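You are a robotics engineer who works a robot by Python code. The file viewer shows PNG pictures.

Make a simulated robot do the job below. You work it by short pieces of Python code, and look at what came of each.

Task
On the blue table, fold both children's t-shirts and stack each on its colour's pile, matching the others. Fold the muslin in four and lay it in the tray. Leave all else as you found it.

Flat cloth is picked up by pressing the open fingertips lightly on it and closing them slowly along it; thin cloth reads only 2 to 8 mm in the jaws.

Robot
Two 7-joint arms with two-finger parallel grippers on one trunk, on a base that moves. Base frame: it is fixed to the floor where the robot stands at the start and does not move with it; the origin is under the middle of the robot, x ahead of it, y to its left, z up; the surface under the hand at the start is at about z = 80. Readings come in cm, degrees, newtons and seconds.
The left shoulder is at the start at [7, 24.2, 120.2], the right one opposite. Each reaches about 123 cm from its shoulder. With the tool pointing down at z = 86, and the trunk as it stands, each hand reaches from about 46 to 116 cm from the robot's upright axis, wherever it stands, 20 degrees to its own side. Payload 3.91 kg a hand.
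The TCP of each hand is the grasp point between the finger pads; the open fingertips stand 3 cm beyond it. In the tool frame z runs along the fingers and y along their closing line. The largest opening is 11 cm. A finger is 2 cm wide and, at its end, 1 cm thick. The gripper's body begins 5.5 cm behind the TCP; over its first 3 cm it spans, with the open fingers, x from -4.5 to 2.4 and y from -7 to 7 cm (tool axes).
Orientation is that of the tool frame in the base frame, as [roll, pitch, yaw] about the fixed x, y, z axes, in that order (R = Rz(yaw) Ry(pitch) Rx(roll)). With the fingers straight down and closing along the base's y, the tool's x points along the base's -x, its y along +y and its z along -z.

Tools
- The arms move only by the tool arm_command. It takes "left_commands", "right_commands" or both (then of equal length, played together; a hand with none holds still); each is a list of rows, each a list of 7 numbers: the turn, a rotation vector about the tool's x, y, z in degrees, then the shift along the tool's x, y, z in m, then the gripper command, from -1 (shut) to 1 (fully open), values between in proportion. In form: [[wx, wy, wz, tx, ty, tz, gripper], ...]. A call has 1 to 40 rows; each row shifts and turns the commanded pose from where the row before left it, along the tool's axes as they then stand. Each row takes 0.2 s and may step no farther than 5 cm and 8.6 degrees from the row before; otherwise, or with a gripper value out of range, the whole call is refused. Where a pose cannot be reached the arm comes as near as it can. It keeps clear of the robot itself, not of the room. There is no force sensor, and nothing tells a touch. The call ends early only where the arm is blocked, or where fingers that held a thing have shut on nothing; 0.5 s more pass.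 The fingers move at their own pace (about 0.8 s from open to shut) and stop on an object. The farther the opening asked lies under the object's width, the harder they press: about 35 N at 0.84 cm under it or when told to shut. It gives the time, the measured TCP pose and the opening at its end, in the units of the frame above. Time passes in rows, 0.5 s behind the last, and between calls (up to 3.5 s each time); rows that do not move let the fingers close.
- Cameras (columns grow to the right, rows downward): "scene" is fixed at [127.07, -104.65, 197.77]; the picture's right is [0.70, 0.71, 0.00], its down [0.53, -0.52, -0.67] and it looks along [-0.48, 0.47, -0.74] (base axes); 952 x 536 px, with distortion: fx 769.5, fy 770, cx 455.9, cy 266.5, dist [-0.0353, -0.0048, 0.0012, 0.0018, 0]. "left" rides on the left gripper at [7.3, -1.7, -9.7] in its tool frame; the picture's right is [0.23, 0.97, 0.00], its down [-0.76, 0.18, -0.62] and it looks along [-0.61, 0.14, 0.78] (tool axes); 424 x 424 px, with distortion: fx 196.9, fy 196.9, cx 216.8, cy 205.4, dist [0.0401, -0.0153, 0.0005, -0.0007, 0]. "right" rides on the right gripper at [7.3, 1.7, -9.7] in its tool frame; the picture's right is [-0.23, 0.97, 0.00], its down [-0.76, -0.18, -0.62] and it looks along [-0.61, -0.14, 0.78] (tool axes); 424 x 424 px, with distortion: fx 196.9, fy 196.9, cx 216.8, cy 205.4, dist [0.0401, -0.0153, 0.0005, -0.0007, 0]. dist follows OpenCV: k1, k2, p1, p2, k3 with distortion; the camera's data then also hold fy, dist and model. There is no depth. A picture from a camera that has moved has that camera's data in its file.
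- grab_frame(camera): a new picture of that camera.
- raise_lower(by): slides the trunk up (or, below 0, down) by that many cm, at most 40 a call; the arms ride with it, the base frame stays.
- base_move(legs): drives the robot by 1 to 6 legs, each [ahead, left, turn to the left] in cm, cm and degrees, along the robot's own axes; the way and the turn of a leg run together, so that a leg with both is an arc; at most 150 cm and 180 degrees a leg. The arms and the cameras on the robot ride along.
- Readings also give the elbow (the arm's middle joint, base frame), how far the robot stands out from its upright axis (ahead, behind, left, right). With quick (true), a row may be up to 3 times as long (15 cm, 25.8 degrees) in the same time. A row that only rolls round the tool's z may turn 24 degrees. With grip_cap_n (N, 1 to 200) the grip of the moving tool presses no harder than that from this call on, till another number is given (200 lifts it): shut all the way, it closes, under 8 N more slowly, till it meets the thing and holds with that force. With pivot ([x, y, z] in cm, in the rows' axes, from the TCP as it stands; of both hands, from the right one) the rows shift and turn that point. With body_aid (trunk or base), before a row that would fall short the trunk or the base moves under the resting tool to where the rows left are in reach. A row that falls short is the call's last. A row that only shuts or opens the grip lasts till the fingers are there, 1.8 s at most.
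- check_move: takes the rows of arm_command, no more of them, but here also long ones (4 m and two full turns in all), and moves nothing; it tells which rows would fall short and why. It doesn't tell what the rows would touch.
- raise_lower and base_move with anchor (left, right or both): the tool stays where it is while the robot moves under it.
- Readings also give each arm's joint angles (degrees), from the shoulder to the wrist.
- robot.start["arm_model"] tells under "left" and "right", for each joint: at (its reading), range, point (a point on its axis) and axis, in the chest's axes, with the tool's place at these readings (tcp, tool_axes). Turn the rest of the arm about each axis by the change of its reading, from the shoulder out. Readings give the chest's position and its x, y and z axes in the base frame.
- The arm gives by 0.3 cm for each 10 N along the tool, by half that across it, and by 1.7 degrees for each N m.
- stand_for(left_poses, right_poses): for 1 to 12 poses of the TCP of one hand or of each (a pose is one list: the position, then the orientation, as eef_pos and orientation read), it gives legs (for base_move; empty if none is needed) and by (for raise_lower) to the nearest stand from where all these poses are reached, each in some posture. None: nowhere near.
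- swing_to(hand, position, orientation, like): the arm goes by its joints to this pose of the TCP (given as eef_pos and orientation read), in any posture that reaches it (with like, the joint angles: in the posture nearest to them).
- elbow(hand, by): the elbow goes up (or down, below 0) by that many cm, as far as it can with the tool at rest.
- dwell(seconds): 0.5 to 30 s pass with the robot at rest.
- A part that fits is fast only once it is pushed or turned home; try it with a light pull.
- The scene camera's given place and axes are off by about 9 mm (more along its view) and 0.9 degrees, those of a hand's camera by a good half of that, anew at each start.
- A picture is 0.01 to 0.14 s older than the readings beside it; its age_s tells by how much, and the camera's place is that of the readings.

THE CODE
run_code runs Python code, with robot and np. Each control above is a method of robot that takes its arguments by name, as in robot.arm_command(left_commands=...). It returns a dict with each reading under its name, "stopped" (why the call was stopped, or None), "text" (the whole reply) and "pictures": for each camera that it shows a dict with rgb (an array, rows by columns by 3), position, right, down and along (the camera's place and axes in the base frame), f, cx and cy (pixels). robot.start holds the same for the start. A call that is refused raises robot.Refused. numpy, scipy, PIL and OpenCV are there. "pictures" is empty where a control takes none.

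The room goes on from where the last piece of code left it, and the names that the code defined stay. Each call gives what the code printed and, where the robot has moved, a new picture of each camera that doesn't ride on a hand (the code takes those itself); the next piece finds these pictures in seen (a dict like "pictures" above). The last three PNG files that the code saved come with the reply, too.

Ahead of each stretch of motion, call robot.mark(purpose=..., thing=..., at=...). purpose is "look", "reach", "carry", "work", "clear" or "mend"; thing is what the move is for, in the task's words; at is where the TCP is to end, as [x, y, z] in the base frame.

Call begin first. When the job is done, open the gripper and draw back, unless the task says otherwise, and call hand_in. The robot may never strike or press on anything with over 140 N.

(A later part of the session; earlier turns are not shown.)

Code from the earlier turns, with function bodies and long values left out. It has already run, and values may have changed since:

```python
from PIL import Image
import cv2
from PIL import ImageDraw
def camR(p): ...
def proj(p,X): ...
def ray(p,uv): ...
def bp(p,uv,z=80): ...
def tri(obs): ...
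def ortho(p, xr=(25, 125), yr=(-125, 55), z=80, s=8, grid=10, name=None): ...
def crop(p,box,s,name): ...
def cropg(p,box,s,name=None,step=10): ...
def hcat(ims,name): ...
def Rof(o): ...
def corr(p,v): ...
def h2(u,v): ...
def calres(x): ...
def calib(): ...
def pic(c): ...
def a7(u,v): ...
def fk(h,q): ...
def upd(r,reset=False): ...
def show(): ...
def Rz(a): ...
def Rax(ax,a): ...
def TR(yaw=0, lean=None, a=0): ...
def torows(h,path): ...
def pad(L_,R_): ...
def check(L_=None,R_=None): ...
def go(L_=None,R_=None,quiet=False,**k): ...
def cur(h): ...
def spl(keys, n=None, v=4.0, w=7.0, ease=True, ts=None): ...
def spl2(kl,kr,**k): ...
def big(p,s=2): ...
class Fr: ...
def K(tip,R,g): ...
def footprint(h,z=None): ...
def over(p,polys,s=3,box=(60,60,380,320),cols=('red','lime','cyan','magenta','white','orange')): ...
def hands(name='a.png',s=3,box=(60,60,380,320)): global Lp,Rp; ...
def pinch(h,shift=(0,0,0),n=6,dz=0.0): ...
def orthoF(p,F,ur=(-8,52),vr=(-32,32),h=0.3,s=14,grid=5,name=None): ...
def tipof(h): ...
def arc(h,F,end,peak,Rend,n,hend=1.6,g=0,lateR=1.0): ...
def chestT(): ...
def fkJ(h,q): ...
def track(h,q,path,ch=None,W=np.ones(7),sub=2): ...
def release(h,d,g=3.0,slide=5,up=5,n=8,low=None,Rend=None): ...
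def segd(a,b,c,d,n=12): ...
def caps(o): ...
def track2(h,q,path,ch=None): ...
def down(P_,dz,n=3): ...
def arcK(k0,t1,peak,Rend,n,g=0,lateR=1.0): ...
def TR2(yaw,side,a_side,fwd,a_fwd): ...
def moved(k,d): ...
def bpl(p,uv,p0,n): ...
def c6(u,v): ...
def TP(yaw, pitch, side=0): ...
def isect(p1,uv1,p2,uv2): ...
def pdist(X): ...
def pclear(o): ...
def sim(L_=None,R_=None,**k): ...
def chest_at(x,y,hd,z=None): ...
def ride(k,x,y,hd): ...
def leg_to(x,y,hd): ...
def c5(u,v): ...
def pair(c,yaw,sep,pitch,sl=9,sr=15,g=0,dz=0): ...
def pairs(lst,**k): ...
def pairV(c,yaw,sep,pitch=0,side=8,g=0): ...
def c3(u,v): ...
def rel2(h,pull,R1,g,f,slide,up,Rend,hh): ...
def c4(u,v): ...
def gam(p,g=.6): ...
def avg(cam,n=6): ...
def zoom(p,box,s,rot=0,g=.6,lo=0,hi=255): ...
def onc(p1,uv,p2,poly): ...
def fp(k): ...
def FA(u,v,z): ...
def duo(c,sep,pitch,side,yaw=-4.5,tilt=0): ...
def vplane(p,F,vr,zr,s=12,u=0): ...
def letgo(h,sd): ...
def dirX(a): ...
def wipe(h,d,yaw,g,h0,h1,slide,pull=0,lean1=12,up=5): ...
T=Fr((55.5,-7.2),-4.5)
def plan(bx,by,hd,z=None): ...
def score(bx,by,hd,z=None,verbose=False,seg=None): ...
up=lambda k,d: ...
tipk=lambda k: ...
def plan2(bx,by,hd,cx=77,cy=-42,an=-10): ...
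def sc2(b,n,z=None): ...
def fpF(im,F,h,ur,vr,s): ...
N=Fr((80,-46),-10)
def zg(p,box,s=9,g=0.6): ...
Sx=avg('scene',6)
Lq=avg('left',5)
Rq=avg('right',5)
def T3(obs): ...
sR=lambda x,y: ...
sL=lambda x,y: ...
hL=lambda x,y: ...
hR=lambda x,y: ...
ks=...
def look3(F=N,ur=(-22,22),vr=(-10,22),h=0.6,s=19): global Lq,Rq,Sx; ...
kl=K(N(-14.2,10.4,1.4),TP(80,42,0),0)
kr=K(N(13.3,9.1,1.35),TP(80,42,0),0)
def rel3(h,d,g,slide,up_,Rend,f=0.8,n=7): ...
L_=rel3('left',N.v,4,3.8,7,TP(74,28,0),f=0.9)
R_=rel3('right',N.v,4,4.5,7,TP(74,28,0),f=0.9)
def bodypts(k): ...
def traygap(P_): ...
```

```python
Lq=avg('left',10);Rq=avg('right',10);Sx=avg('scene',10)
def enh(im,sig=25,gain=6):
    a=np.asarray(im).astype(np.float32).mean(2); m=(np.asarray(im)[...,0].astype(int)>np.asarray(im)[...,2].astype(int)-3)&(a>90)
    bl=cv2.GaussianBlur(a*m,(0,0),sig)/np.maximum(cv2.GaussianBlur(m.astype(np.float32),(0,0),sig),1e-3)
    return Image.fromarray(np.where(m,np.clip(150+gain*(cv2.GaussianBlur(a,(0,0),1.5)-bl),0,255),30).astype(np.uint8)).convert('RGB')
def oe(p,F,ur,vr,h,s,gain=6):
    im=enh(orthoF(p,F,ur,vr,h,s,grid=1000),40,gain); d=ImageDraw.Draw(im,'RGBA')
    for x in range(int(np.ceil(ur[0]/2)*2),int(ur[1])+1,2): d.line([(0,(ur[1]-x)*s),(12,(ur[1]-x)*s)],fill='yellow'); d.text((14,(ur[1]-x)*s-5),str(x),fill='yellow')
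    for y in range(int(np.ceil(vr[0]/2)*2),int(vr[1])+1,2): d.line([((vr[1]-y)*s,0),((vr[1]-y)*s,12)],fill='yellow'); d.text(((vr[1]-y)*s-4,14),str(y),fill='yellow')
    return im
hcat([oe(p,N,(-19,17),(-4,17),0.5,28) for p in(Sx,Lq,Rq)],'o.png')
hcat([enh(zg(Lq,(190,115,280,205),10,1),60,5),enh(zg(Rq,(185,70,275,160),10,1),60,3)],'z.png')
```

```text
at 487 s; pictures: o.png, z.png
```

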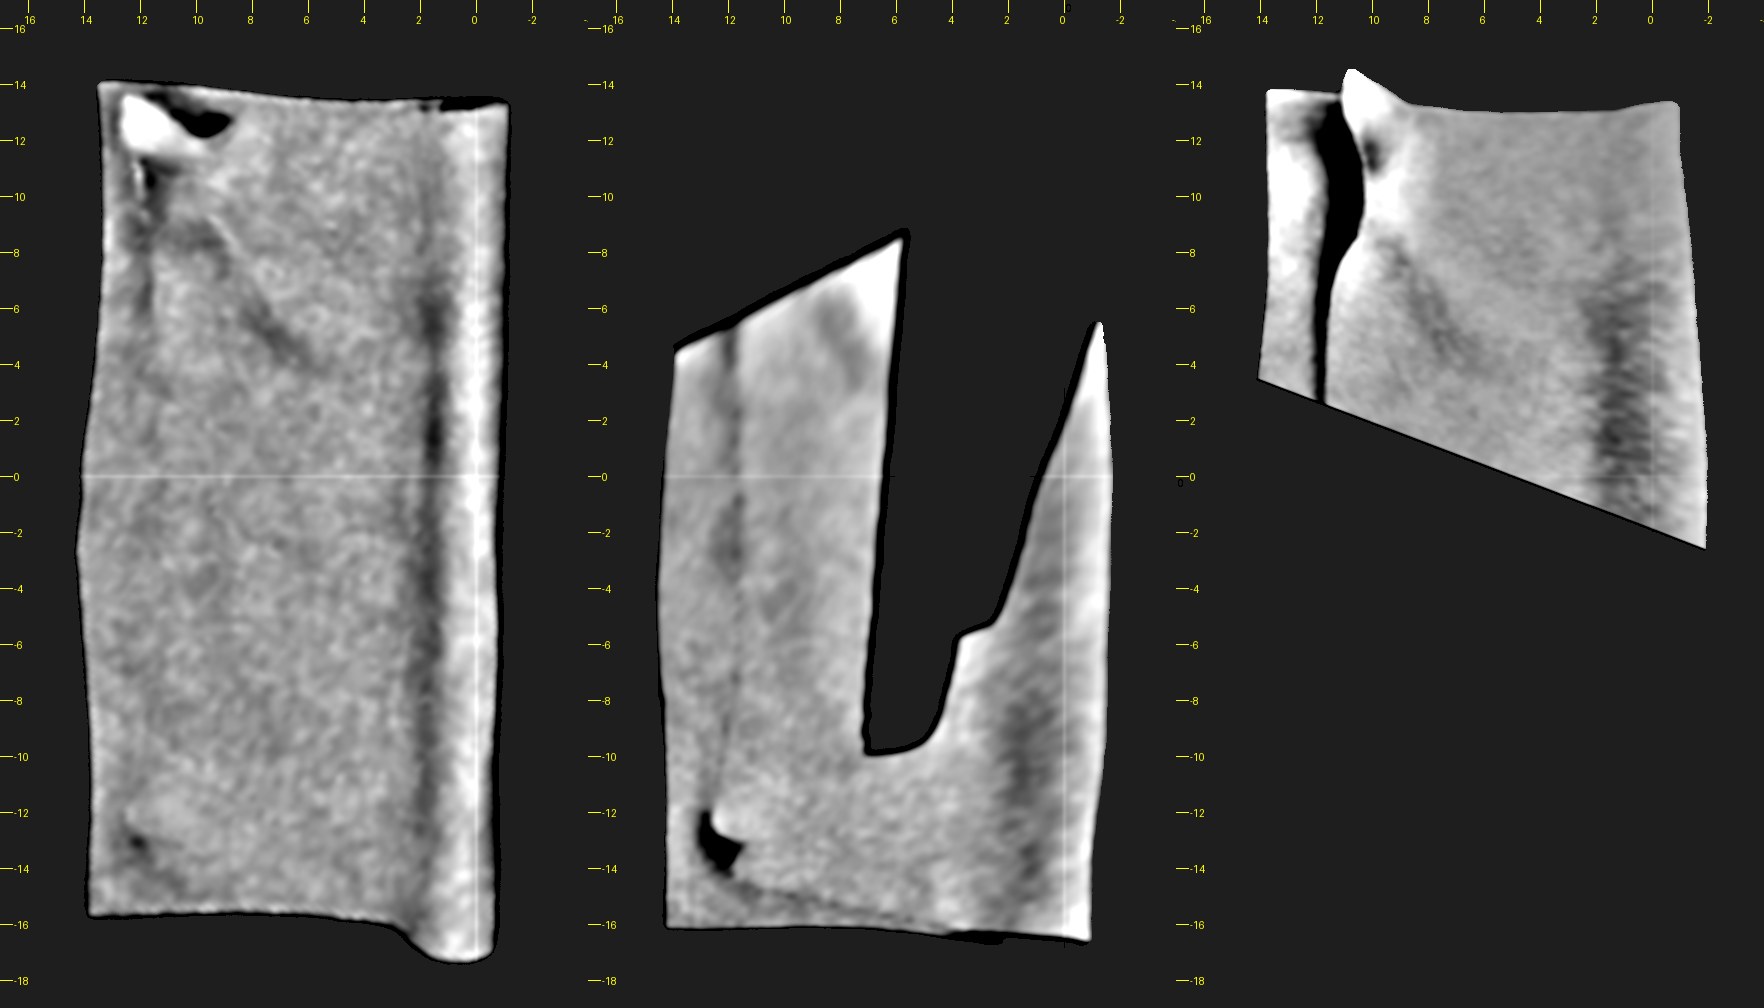

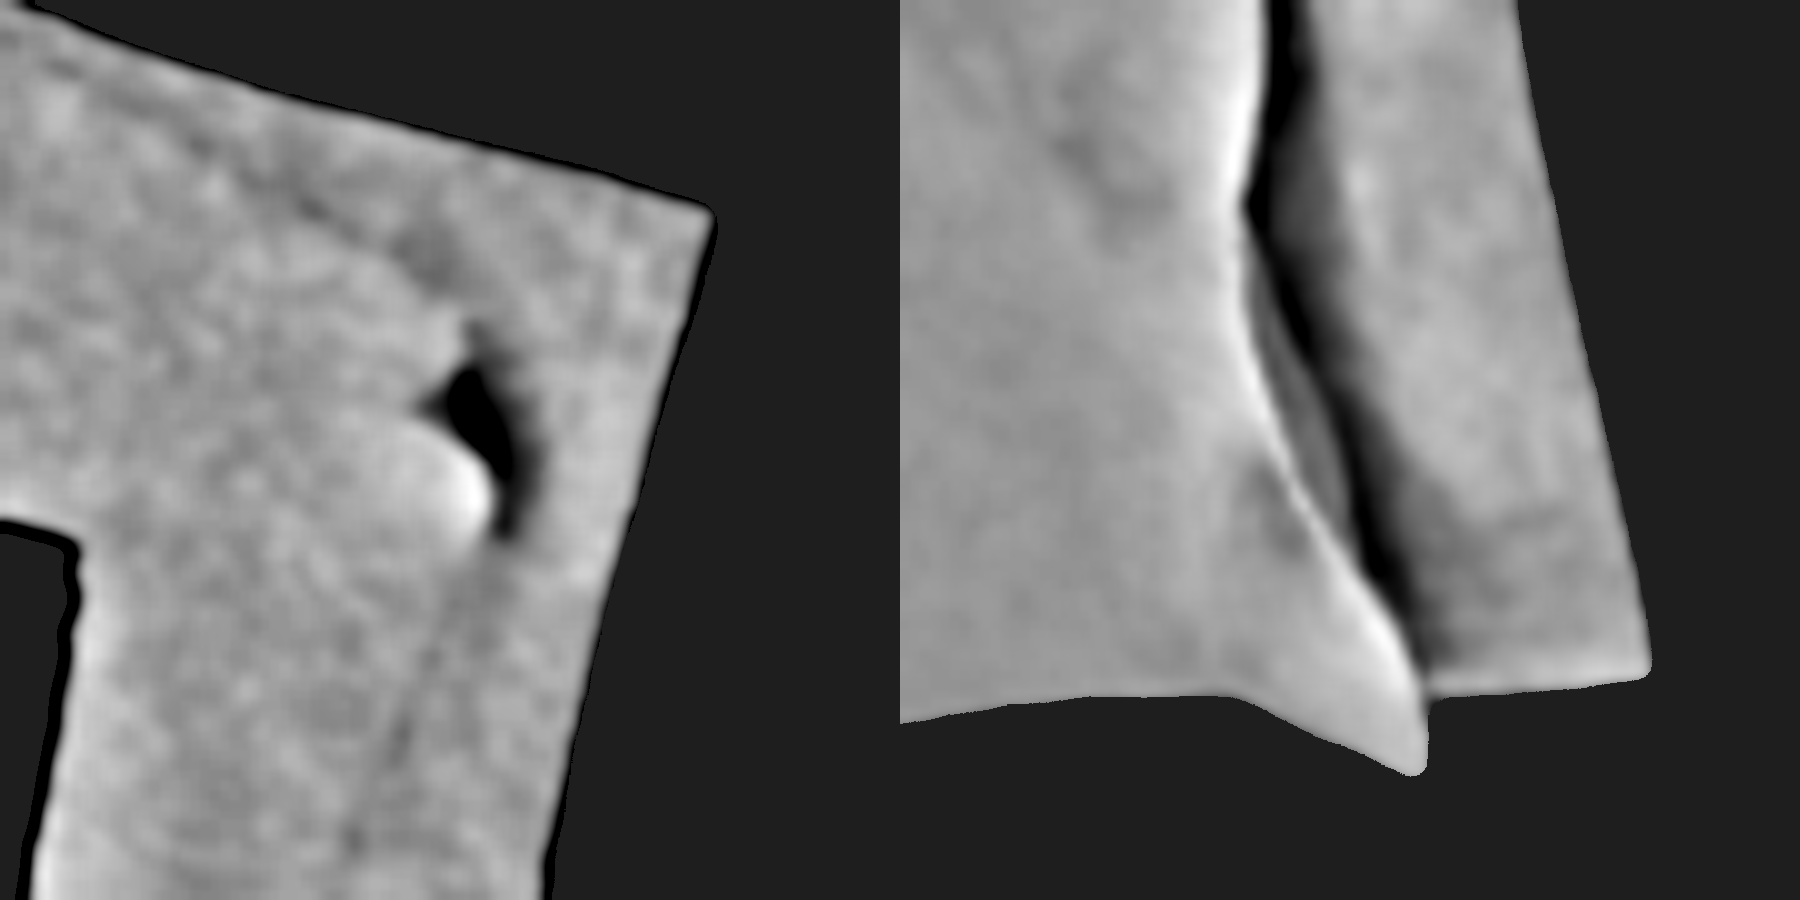

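```python
an=-10; S2=11.0; SL,SR=13,21
def pr2(u,v,h,pitch,g=0,sep=None,yaw=None,F=None): return pair((F or N)(u,v,h),an if yaw is None else yaw,sep or S2,pitch,SL,SR,g)
for sl,sr,sp in [(9,15,13.3),(7.5,13,14.6),(12,20,11),(13,21,11),(15,20,11),(10,24,11)]:
    a,b=pair(N(11.7,5.9,0),an,sp,2,sl,sr)
    ca=caps((None,np.array([a[0]-a[1][:,2]*13.5]*7),a[0],a[1]))[2:]; cb=caps((None,np.array([b[0]-b[1][:,2]*13.5]*7),b[0],b[1]))[2:]
    print(sl,sr,sp,min((round(segd(x[0],x[1],y[0],y[1])-x[2]-y[2],1),i,j) for i,x in enumerate(ca) for j,y in enumerate(cb)))
e=pr2(11.7,5.9,4,2,4.0)
m1=(K(N(-6,17,11),TP(48,18,6),4),K(N(13.5,4,11),TP(40,12,-12),4))
m2=(K(N(6,15,10),TP(10,6,12),4),K(N(12.3,-0.5,8),TP(2,4,-20),4))
L_,R_=pairs([m1,m2,e],v=3.5,w=7); print(len(L_)); a,b=sim(L_,R_); check(L_,R_)
print([round(min(segd(x[0],x[1],y[0],y[1])-x[2]-y[2] for x in caps(a[i][:4]) for y in caps(b[i][:4])),1) for i in range(len(a))])
```

```text
9 15 13.3 (np.float64(3.1), 0, 2)
7.5 13 14.6 (np.float64(3.4), 0, 2)
12 20 11 (np.float64(3.0), 0, 2)
13 21 11 (np.float64(3.6), 0, 2)
15 20 11 (np.float64(3.8), 0, 2)
10 24 11 (np.float64(3.7), 0, 2)
19
min clearance 3.6 (parts 2,4) at row 18
L elbow min z 112.3 at [ 52.36  -6.95 112.33] end [ 52.36  -6.95 112.33] miss 0.0 
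   qmin [ 82.  -6. -94.  39.  99. -79. -67.] qmax [ 87.  26. -93.  97. 105. -65.  38.] qend [ 82.  -6. -93.  39.  99. -79. -67.]
R elbow min z 118.9 at [ 53.27 -85.2  118.94] end [ 53.27 -85.2  118.94] miss 0.0 
   qmin [  89.   16. -116.   54.  -84.   58. -117.] qmax [  94.   48. -104.   80.  -66.   97.  -44.] qend [  89.   48. -106.   80.  -71.   58.  -44.]
pillar clearance 18.9 at row 0
left 19 rows; max step 0.029 6.6
right 19 rows; max step 0.02 6.7
every row is in reach
[np.float64(11.0), np.float64(11.0), np.float64(11.1), np.float64(11.2), np.float64(11.4), np.float64(11.6), np.float64(11.8), np.float64(12.1), np.float64(12.0), np.float64(11.6), np.float64(11.0), np.float64(10.4), np.float64(9.6), np.float64(8.7), np.float64(7.4), np.float64(5.8), np.float64(4.6), np.float64(3.8), np.float64(3.6)]
at 487 s; pictures: scene
```

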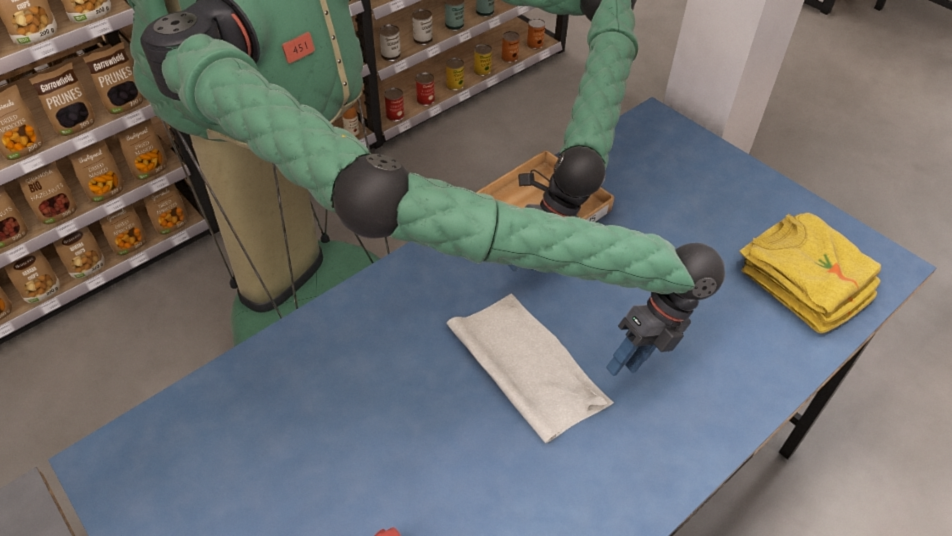

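```python
SL,SR=12,20
e=pr2(11.7,5.9,4,2,4.0)
L_,R_=pairs([m1,m2,e],v=3.5,w=7)
robot.mark(purpose="reach",thing="muslin's far corners for the second fold",at=[float(x) for x in N(11.7,5.9,3)])
go(L_,R_)
Lq=avg('left',3);Rq=avg('right',3)
hcat([over(Lq,footprint('left',80.3),3),over(Rq,footprint('right',80.3),3)],'h.png')
ur,vr,s=(4,18),(-4,17),42
hcat([fpF(fpF(orthoF(p,N,ur,vr,0.3,s,grid=1),N,'left',ur,vr,s),N,'right',ur,vr,s) for p in(Lq,Rq)],'o.png')
```

```text
left [93.73, -36.27, 86.7] [-177.8, 12.0, 80.3] err [ 0.02 -0.06 -0.23] [ 0.02  0.15 -0.16] gap 3.97 
   q [82.1, -3.9, -92.4, 43.6, 97.4, -79.0, -64.8] elb [52.0, -5.5, 112.9]
right [91.49, -48.57, 86.79] [-177.7, -20.0, 79.2] err [-0.02  0.1  -0.03] [ 0.04  0.16 -0.01] gap 3.97 
   q [90.9, 48.2, -107.3, 82.1, -72.3, 58.7, -41.3] elb [52.9, -85.8, 119.9]
t 492.3 base [-4.01, -33.6, 11.1] chest [-2.35, -33.69, 120.32] stopped None
at 492 s; pictures: scene, h.png, o.png
```

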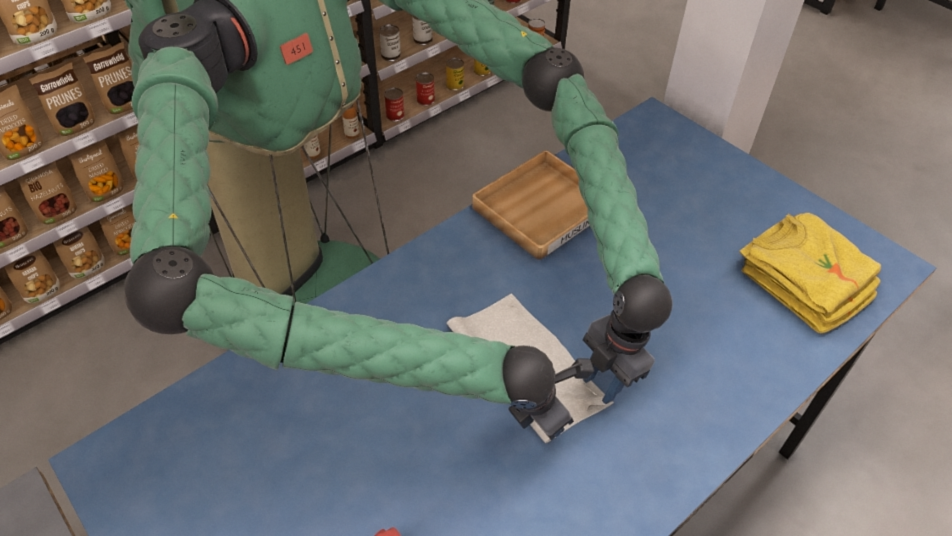

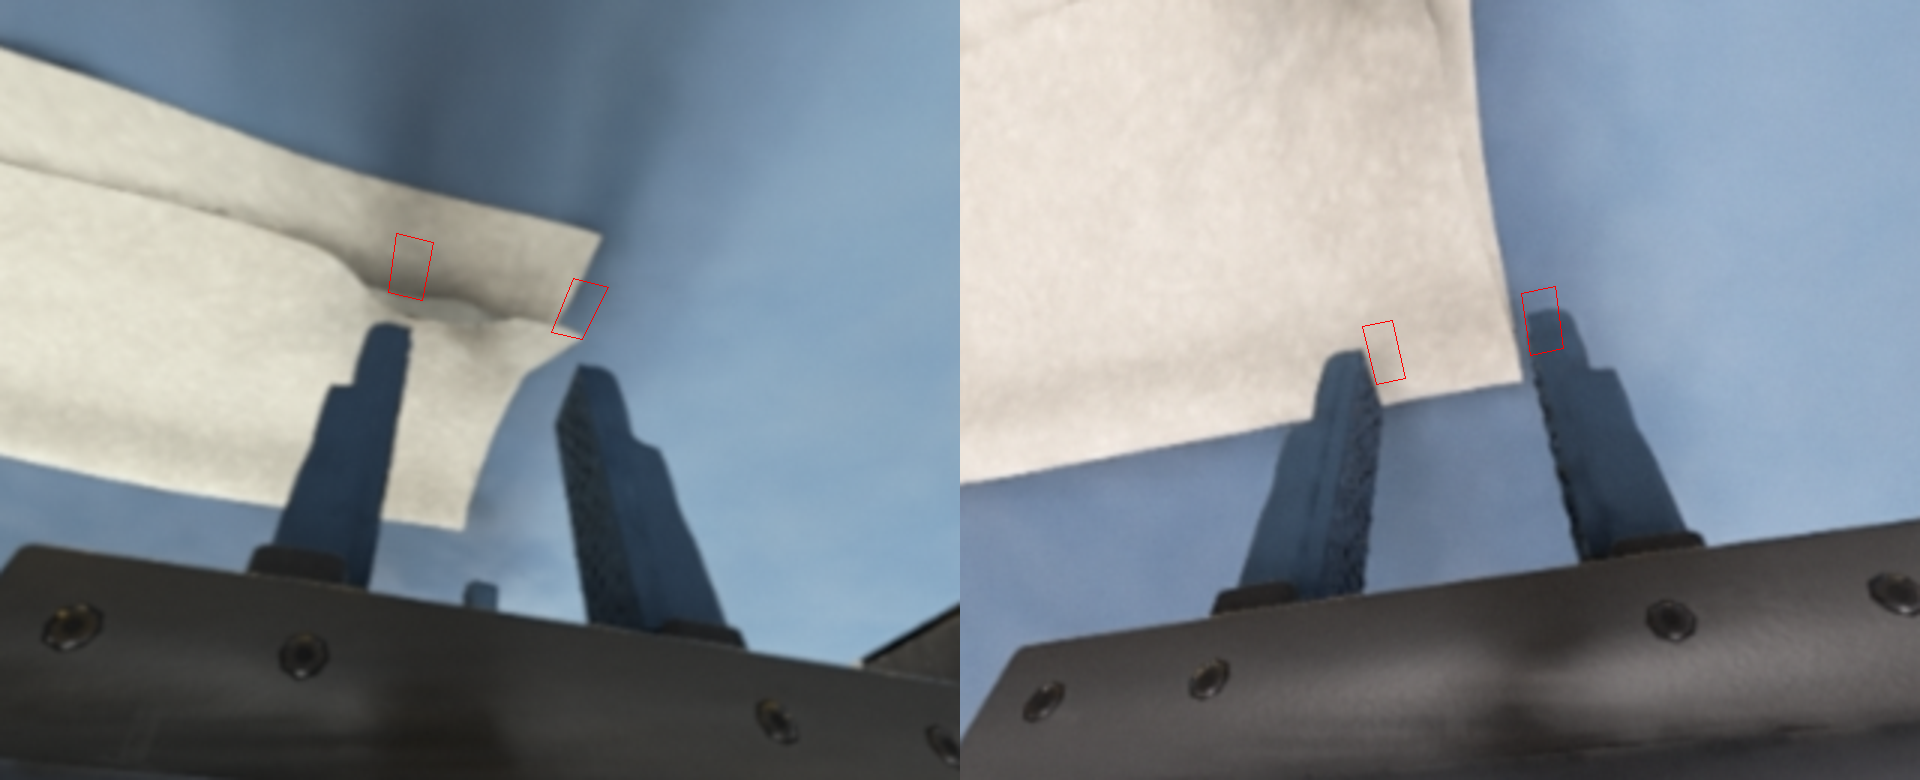

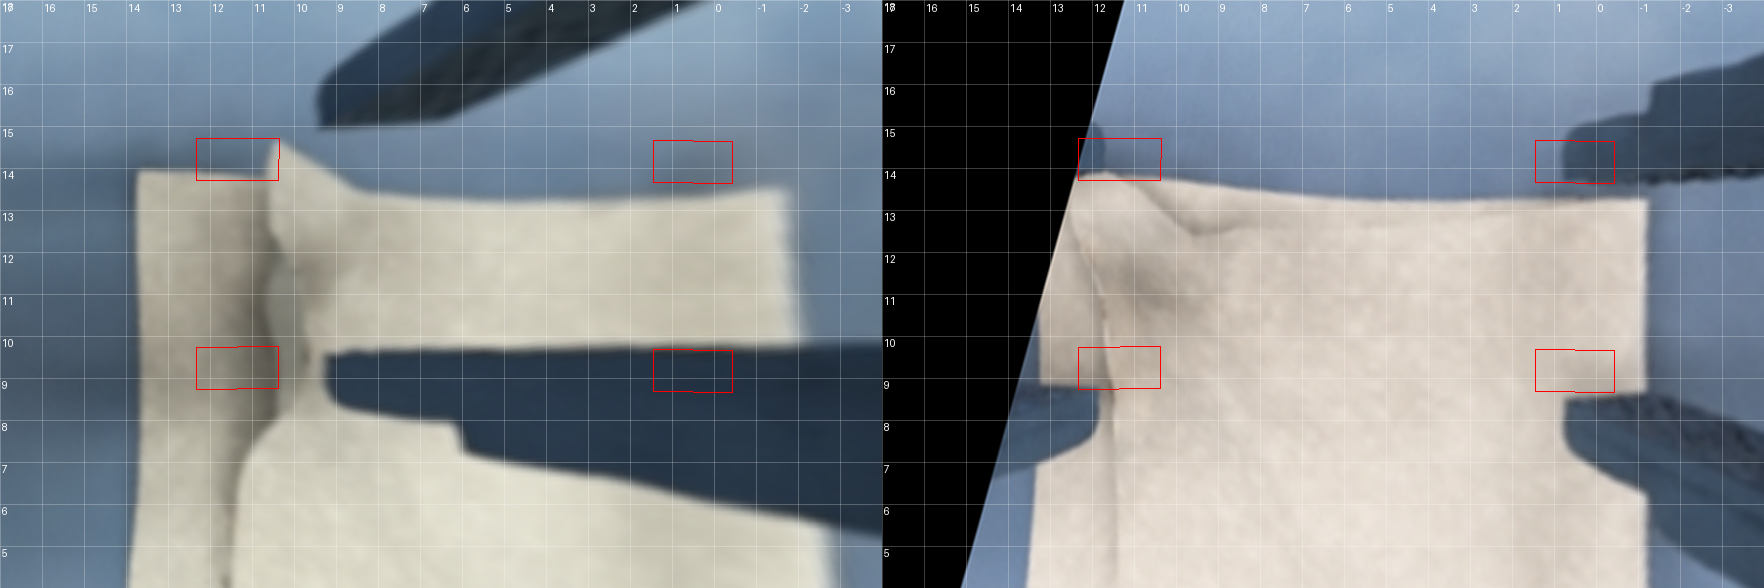

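```python
S2=10.6; SL,SR=13,21
def k2(ul,ur_,vc,h,pitch,g=0,sep=None,F=None,yaw=None,hr=None):
    F=F or N; sep=sep or S2; yaw=an if yaw is None else yaw
    return K(F(ul,vc+sep/2,h),TP(yaw,pitch,SL),g),K(F(ur_,vc-sep/2,h if hr is None else hr),TP(yaw,pitch,-SR),g)
L_,R_=pairs([k2(12.1,11.5,5.45,2.0,3,4),k2(12.1,11.5,5.45,0.18,3,4)],n=6)
go(L_,R_)
print(tipof('left')[2]-80,tipof('right')[2]-80)
Lq=avg('left',2);Rq=avg('right',2)
hcat([zg(Lq,(130,100,310,250),5,1),zg(Rq,(130,100,310,250),5,1)],'z.png')
```

```text
left [93.96, -36.96, 83.24] [-177.2, 12.8, 80.5] err [-0.09 -0.08  0.14] [ 0.14 -0.3  -0.13] gap 3.93 
   q [80.0, -6.6, -93.8, 38.1, 98.7, -77.5, -68.0] elb [51.8, -8.1, 111.3]
right [91.24, -48.79, 83.22] [-177.3, -21.2, 79.2] err [-0.07  0.14  0.24] [ 0.13 -0.51  0.17] gap 3.97 
   q [87.9, 47.7, -107.5, 80.5, -71.4, 55.8, -43.7] elb [53.0, -85.5, 118.2]
t 493.9 base [-4.01, -33.6, 11.1] chest [-2.55, -33.7, 120.72] stopped None
0.18000000000000682 0.18000000000000682
at 494 s; pictures: scene, z.png
```

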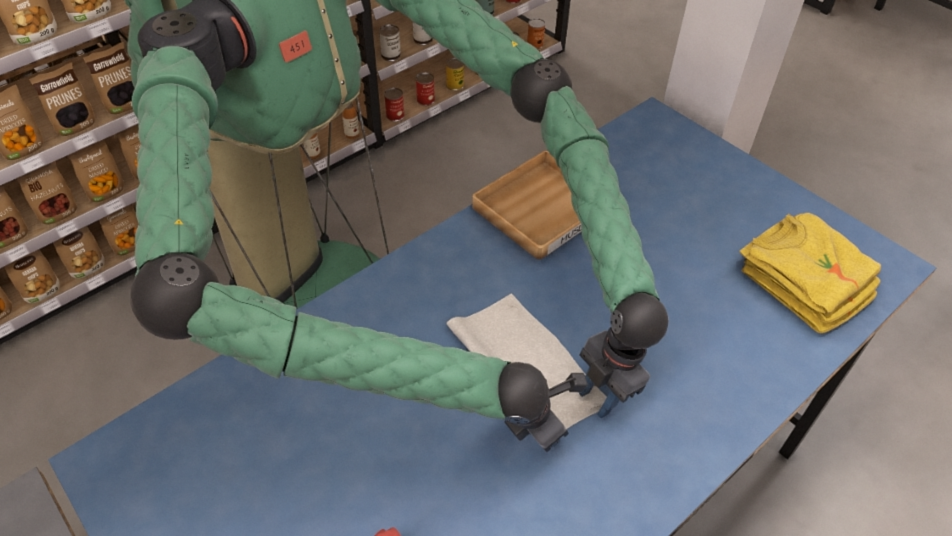

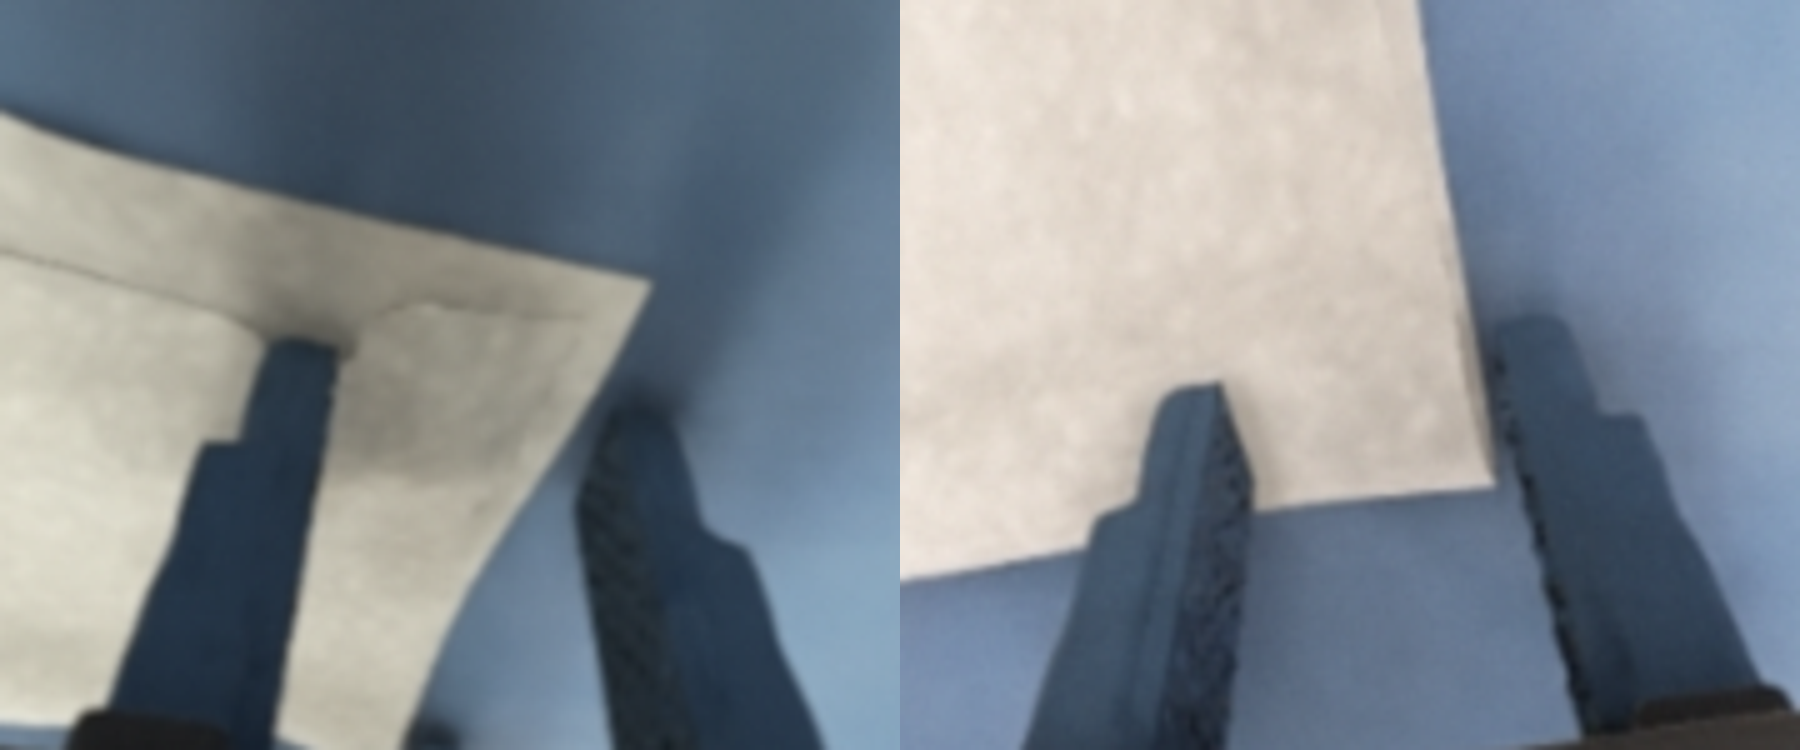

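```python
go(pinch('left',-1.7*N.u,n=6),pinch('right',-1.7*N.u,n=6))
Lq=avg('left',3);Rq=avg('right',3);Sx=avg('scene',3)
hcat([zg(Lq,(130,100,310,250),5,1),zg(Rq,(130,100,310,250),5,1)],'z.png')
zg(Sx,(520,360,660,460),9,1).save('s.png')
```

```text
left [92.44, -36.66, 83.25] [-176.9, 13.1, 80.5] err [ 0.06 -0.08  0.15] [-0.11  0.04 -0.2 ] gap 0.46 
   q [80.0, -3.9, -93.6, 43.7, 98.2, -77.2, -65.1] elb [51.7, -5.5, 111.2]
right [89.71, -48.52, 83.21] [-177.2, -21.3, 79.0] err [0.08 0.12 0.23] [ 0.25 -0.44  0.  ] gap 0.34 
   q [88.1, 48.8, -107.8, 83.3, -72.5, 55.1, -41.7] elb [52.5, -86.3, 118.4]
t 495.6 base [-4.01, -33.6, 11.1] chest [-2.53, -33.69, 120.69] stopped None
at 496 s; pictures: scene, z.png, s.png
```

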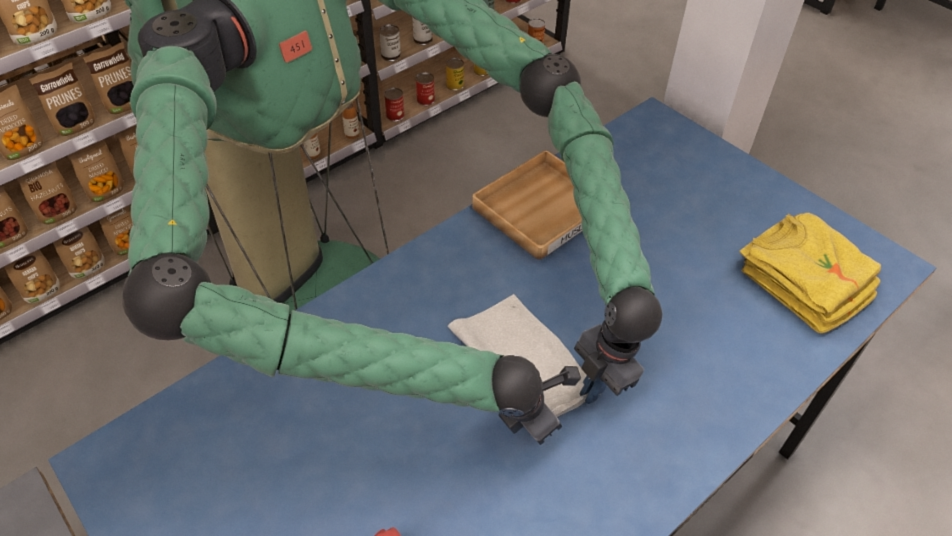

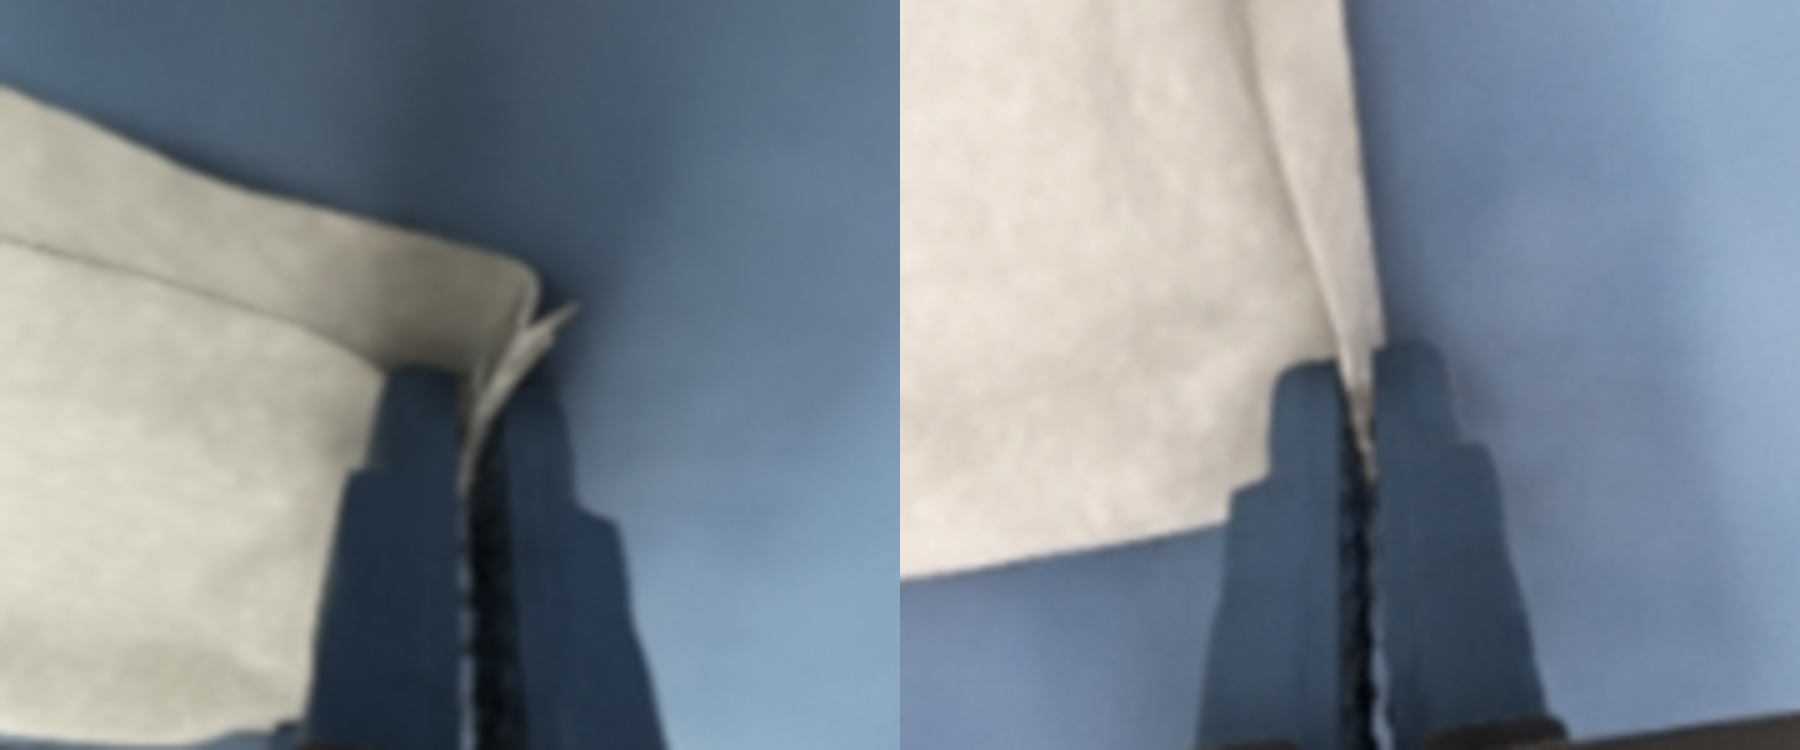

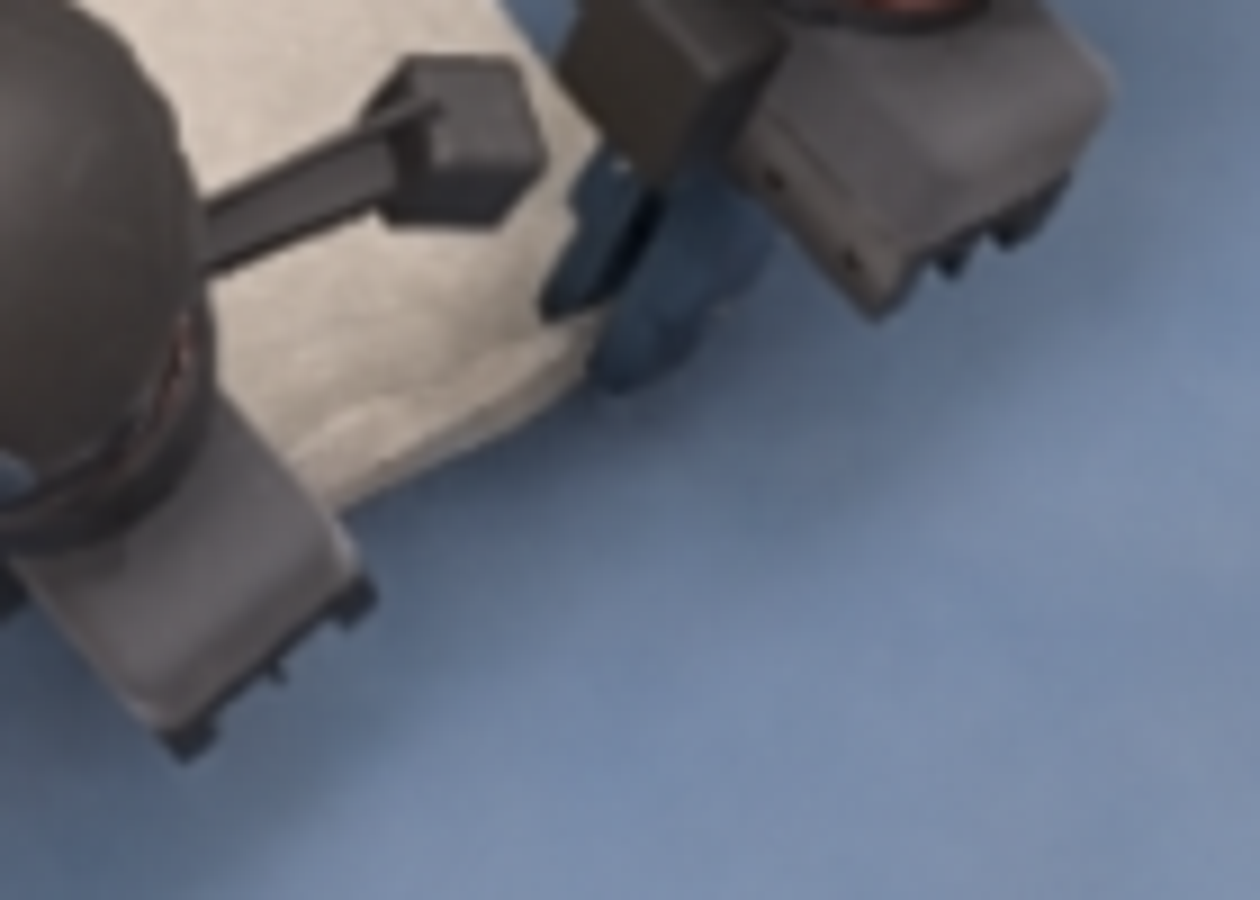

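```python
print([np.round(N.inv(bp(Sx,uv,80.3)),1) for uv in[(513.5,294.5),(449,323)]])
def kf(u,h,pitch,du=0.5,vc=5.45): return k2(u+du/2,u-du/2,vc,h,pitch)
ks=[kf(9.3,3.6,0),kf(5.2,7.8,-7),kf(0.5,8.9,-15),kf(-3.6,6.1,-24),kf(-6.8,3.7,-31),kf(-9.0,2.4,-35)]
L_,R_=pairs(ks,v=1.9,w=4); print(len(L_)); sim(L_,R_); check(L_,R_)
print('tray',traygap(L_),'body low',min(bodypts(k)[:,2].min() for k in L_+R_)-80)
```

```text
[array([-15.3,  14.2]), array([-16.8,  -0.2])]
19
min clearance 3.2 (parts 2,4) at row 0
L elbow min z 110.7 at [ 51.82  -7.01 110.65] end [ 44.74  18.59 111.76] miss 0.0 
   qmin [  79.   -5. -102.   40.   47.  -77.  -67.] qmax [ 86.  23. -94. 105.  98. -52. -17.] qend [  81.   23. -102.  105.   47.  -52.  -17.]
R elbow min z 117.7 at [ 53.06 -85.71 117.73] end [ 45.66 -94.71 118.02] miss 0.0 
   qmin [  87.   48. -115.   81. -149.   47.  -43.] qmax [  98.   60. -108.  125.  -72.   56.   14.] qend [  88.   60. -115.  125. -149.   52.   14.]
pillar clearance 21.9 at row 18
left 19 rows; max step 0.019 2.9
right 19 rows; max step 0.019 2.9
every row is in reach
tray 4.2523885870684985 body low 3.564281348816749
at 496 s; pictures: scene
```

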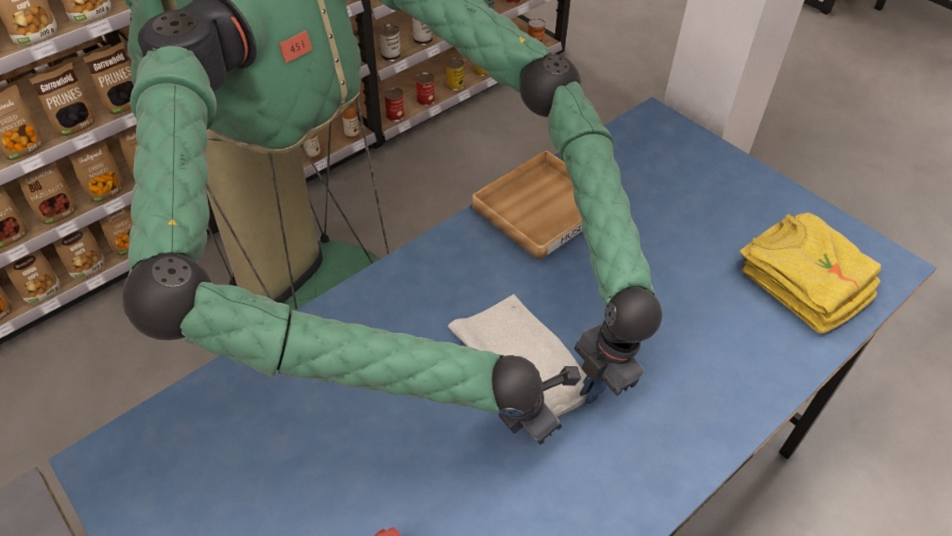

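```python
ks=[kf(9.3,3.6,0),kf(5.2,7.8,-7,vc=5.55),kf(0.5,8.9,-15,vc=5.7),kf(-3.5,6.1,-24,vc=5.85),kf(-6.6,3.7,-31,vc=5.9),kf(-8.7,2.4,-35,vc=5.95)]
L_,R_=pairs(ks,v=1.9,w=4)
robot.mark(purpose="work",thing="fold the muslin a second time",at=[float(x) for x in ks[-1][0][0]])
go(L_,R_)
look3(N,(-20,6),(-5,18),0.6,26)
zg(Sx,(420,270,600,400),7,1).save('s.png')
```

```text
left [72.06, -32.5, 84.68] [144.6, 10.8, 72.5] err [-0.04 -0.   -0.11] [-0.08  0.34 -0.01] gap 0.4 
   q [80.7, 23.7, -101.2, 106.0, 47.1, -52.7, -17.4] elb [44.2, 19.3, 111.6]
right [69.49, -44.44, 84.67] [143.1, -17.4, 92.5] err [-0.04  0.15 -0.02] [ 0.33 -0.01  0.07] gap 0.25 
   q [88.2, 60.0, -114.3, 125.7, -149.3, 52.8, 14.7] elb [45.6, -94.5, 118.1]
t 500.3 base [-4.01, -33.6, 11.1] chest [-2.68, -33.55, 120.48] stopped None
at 500 s; pictures: scene, z.png, o.png, s.png
```

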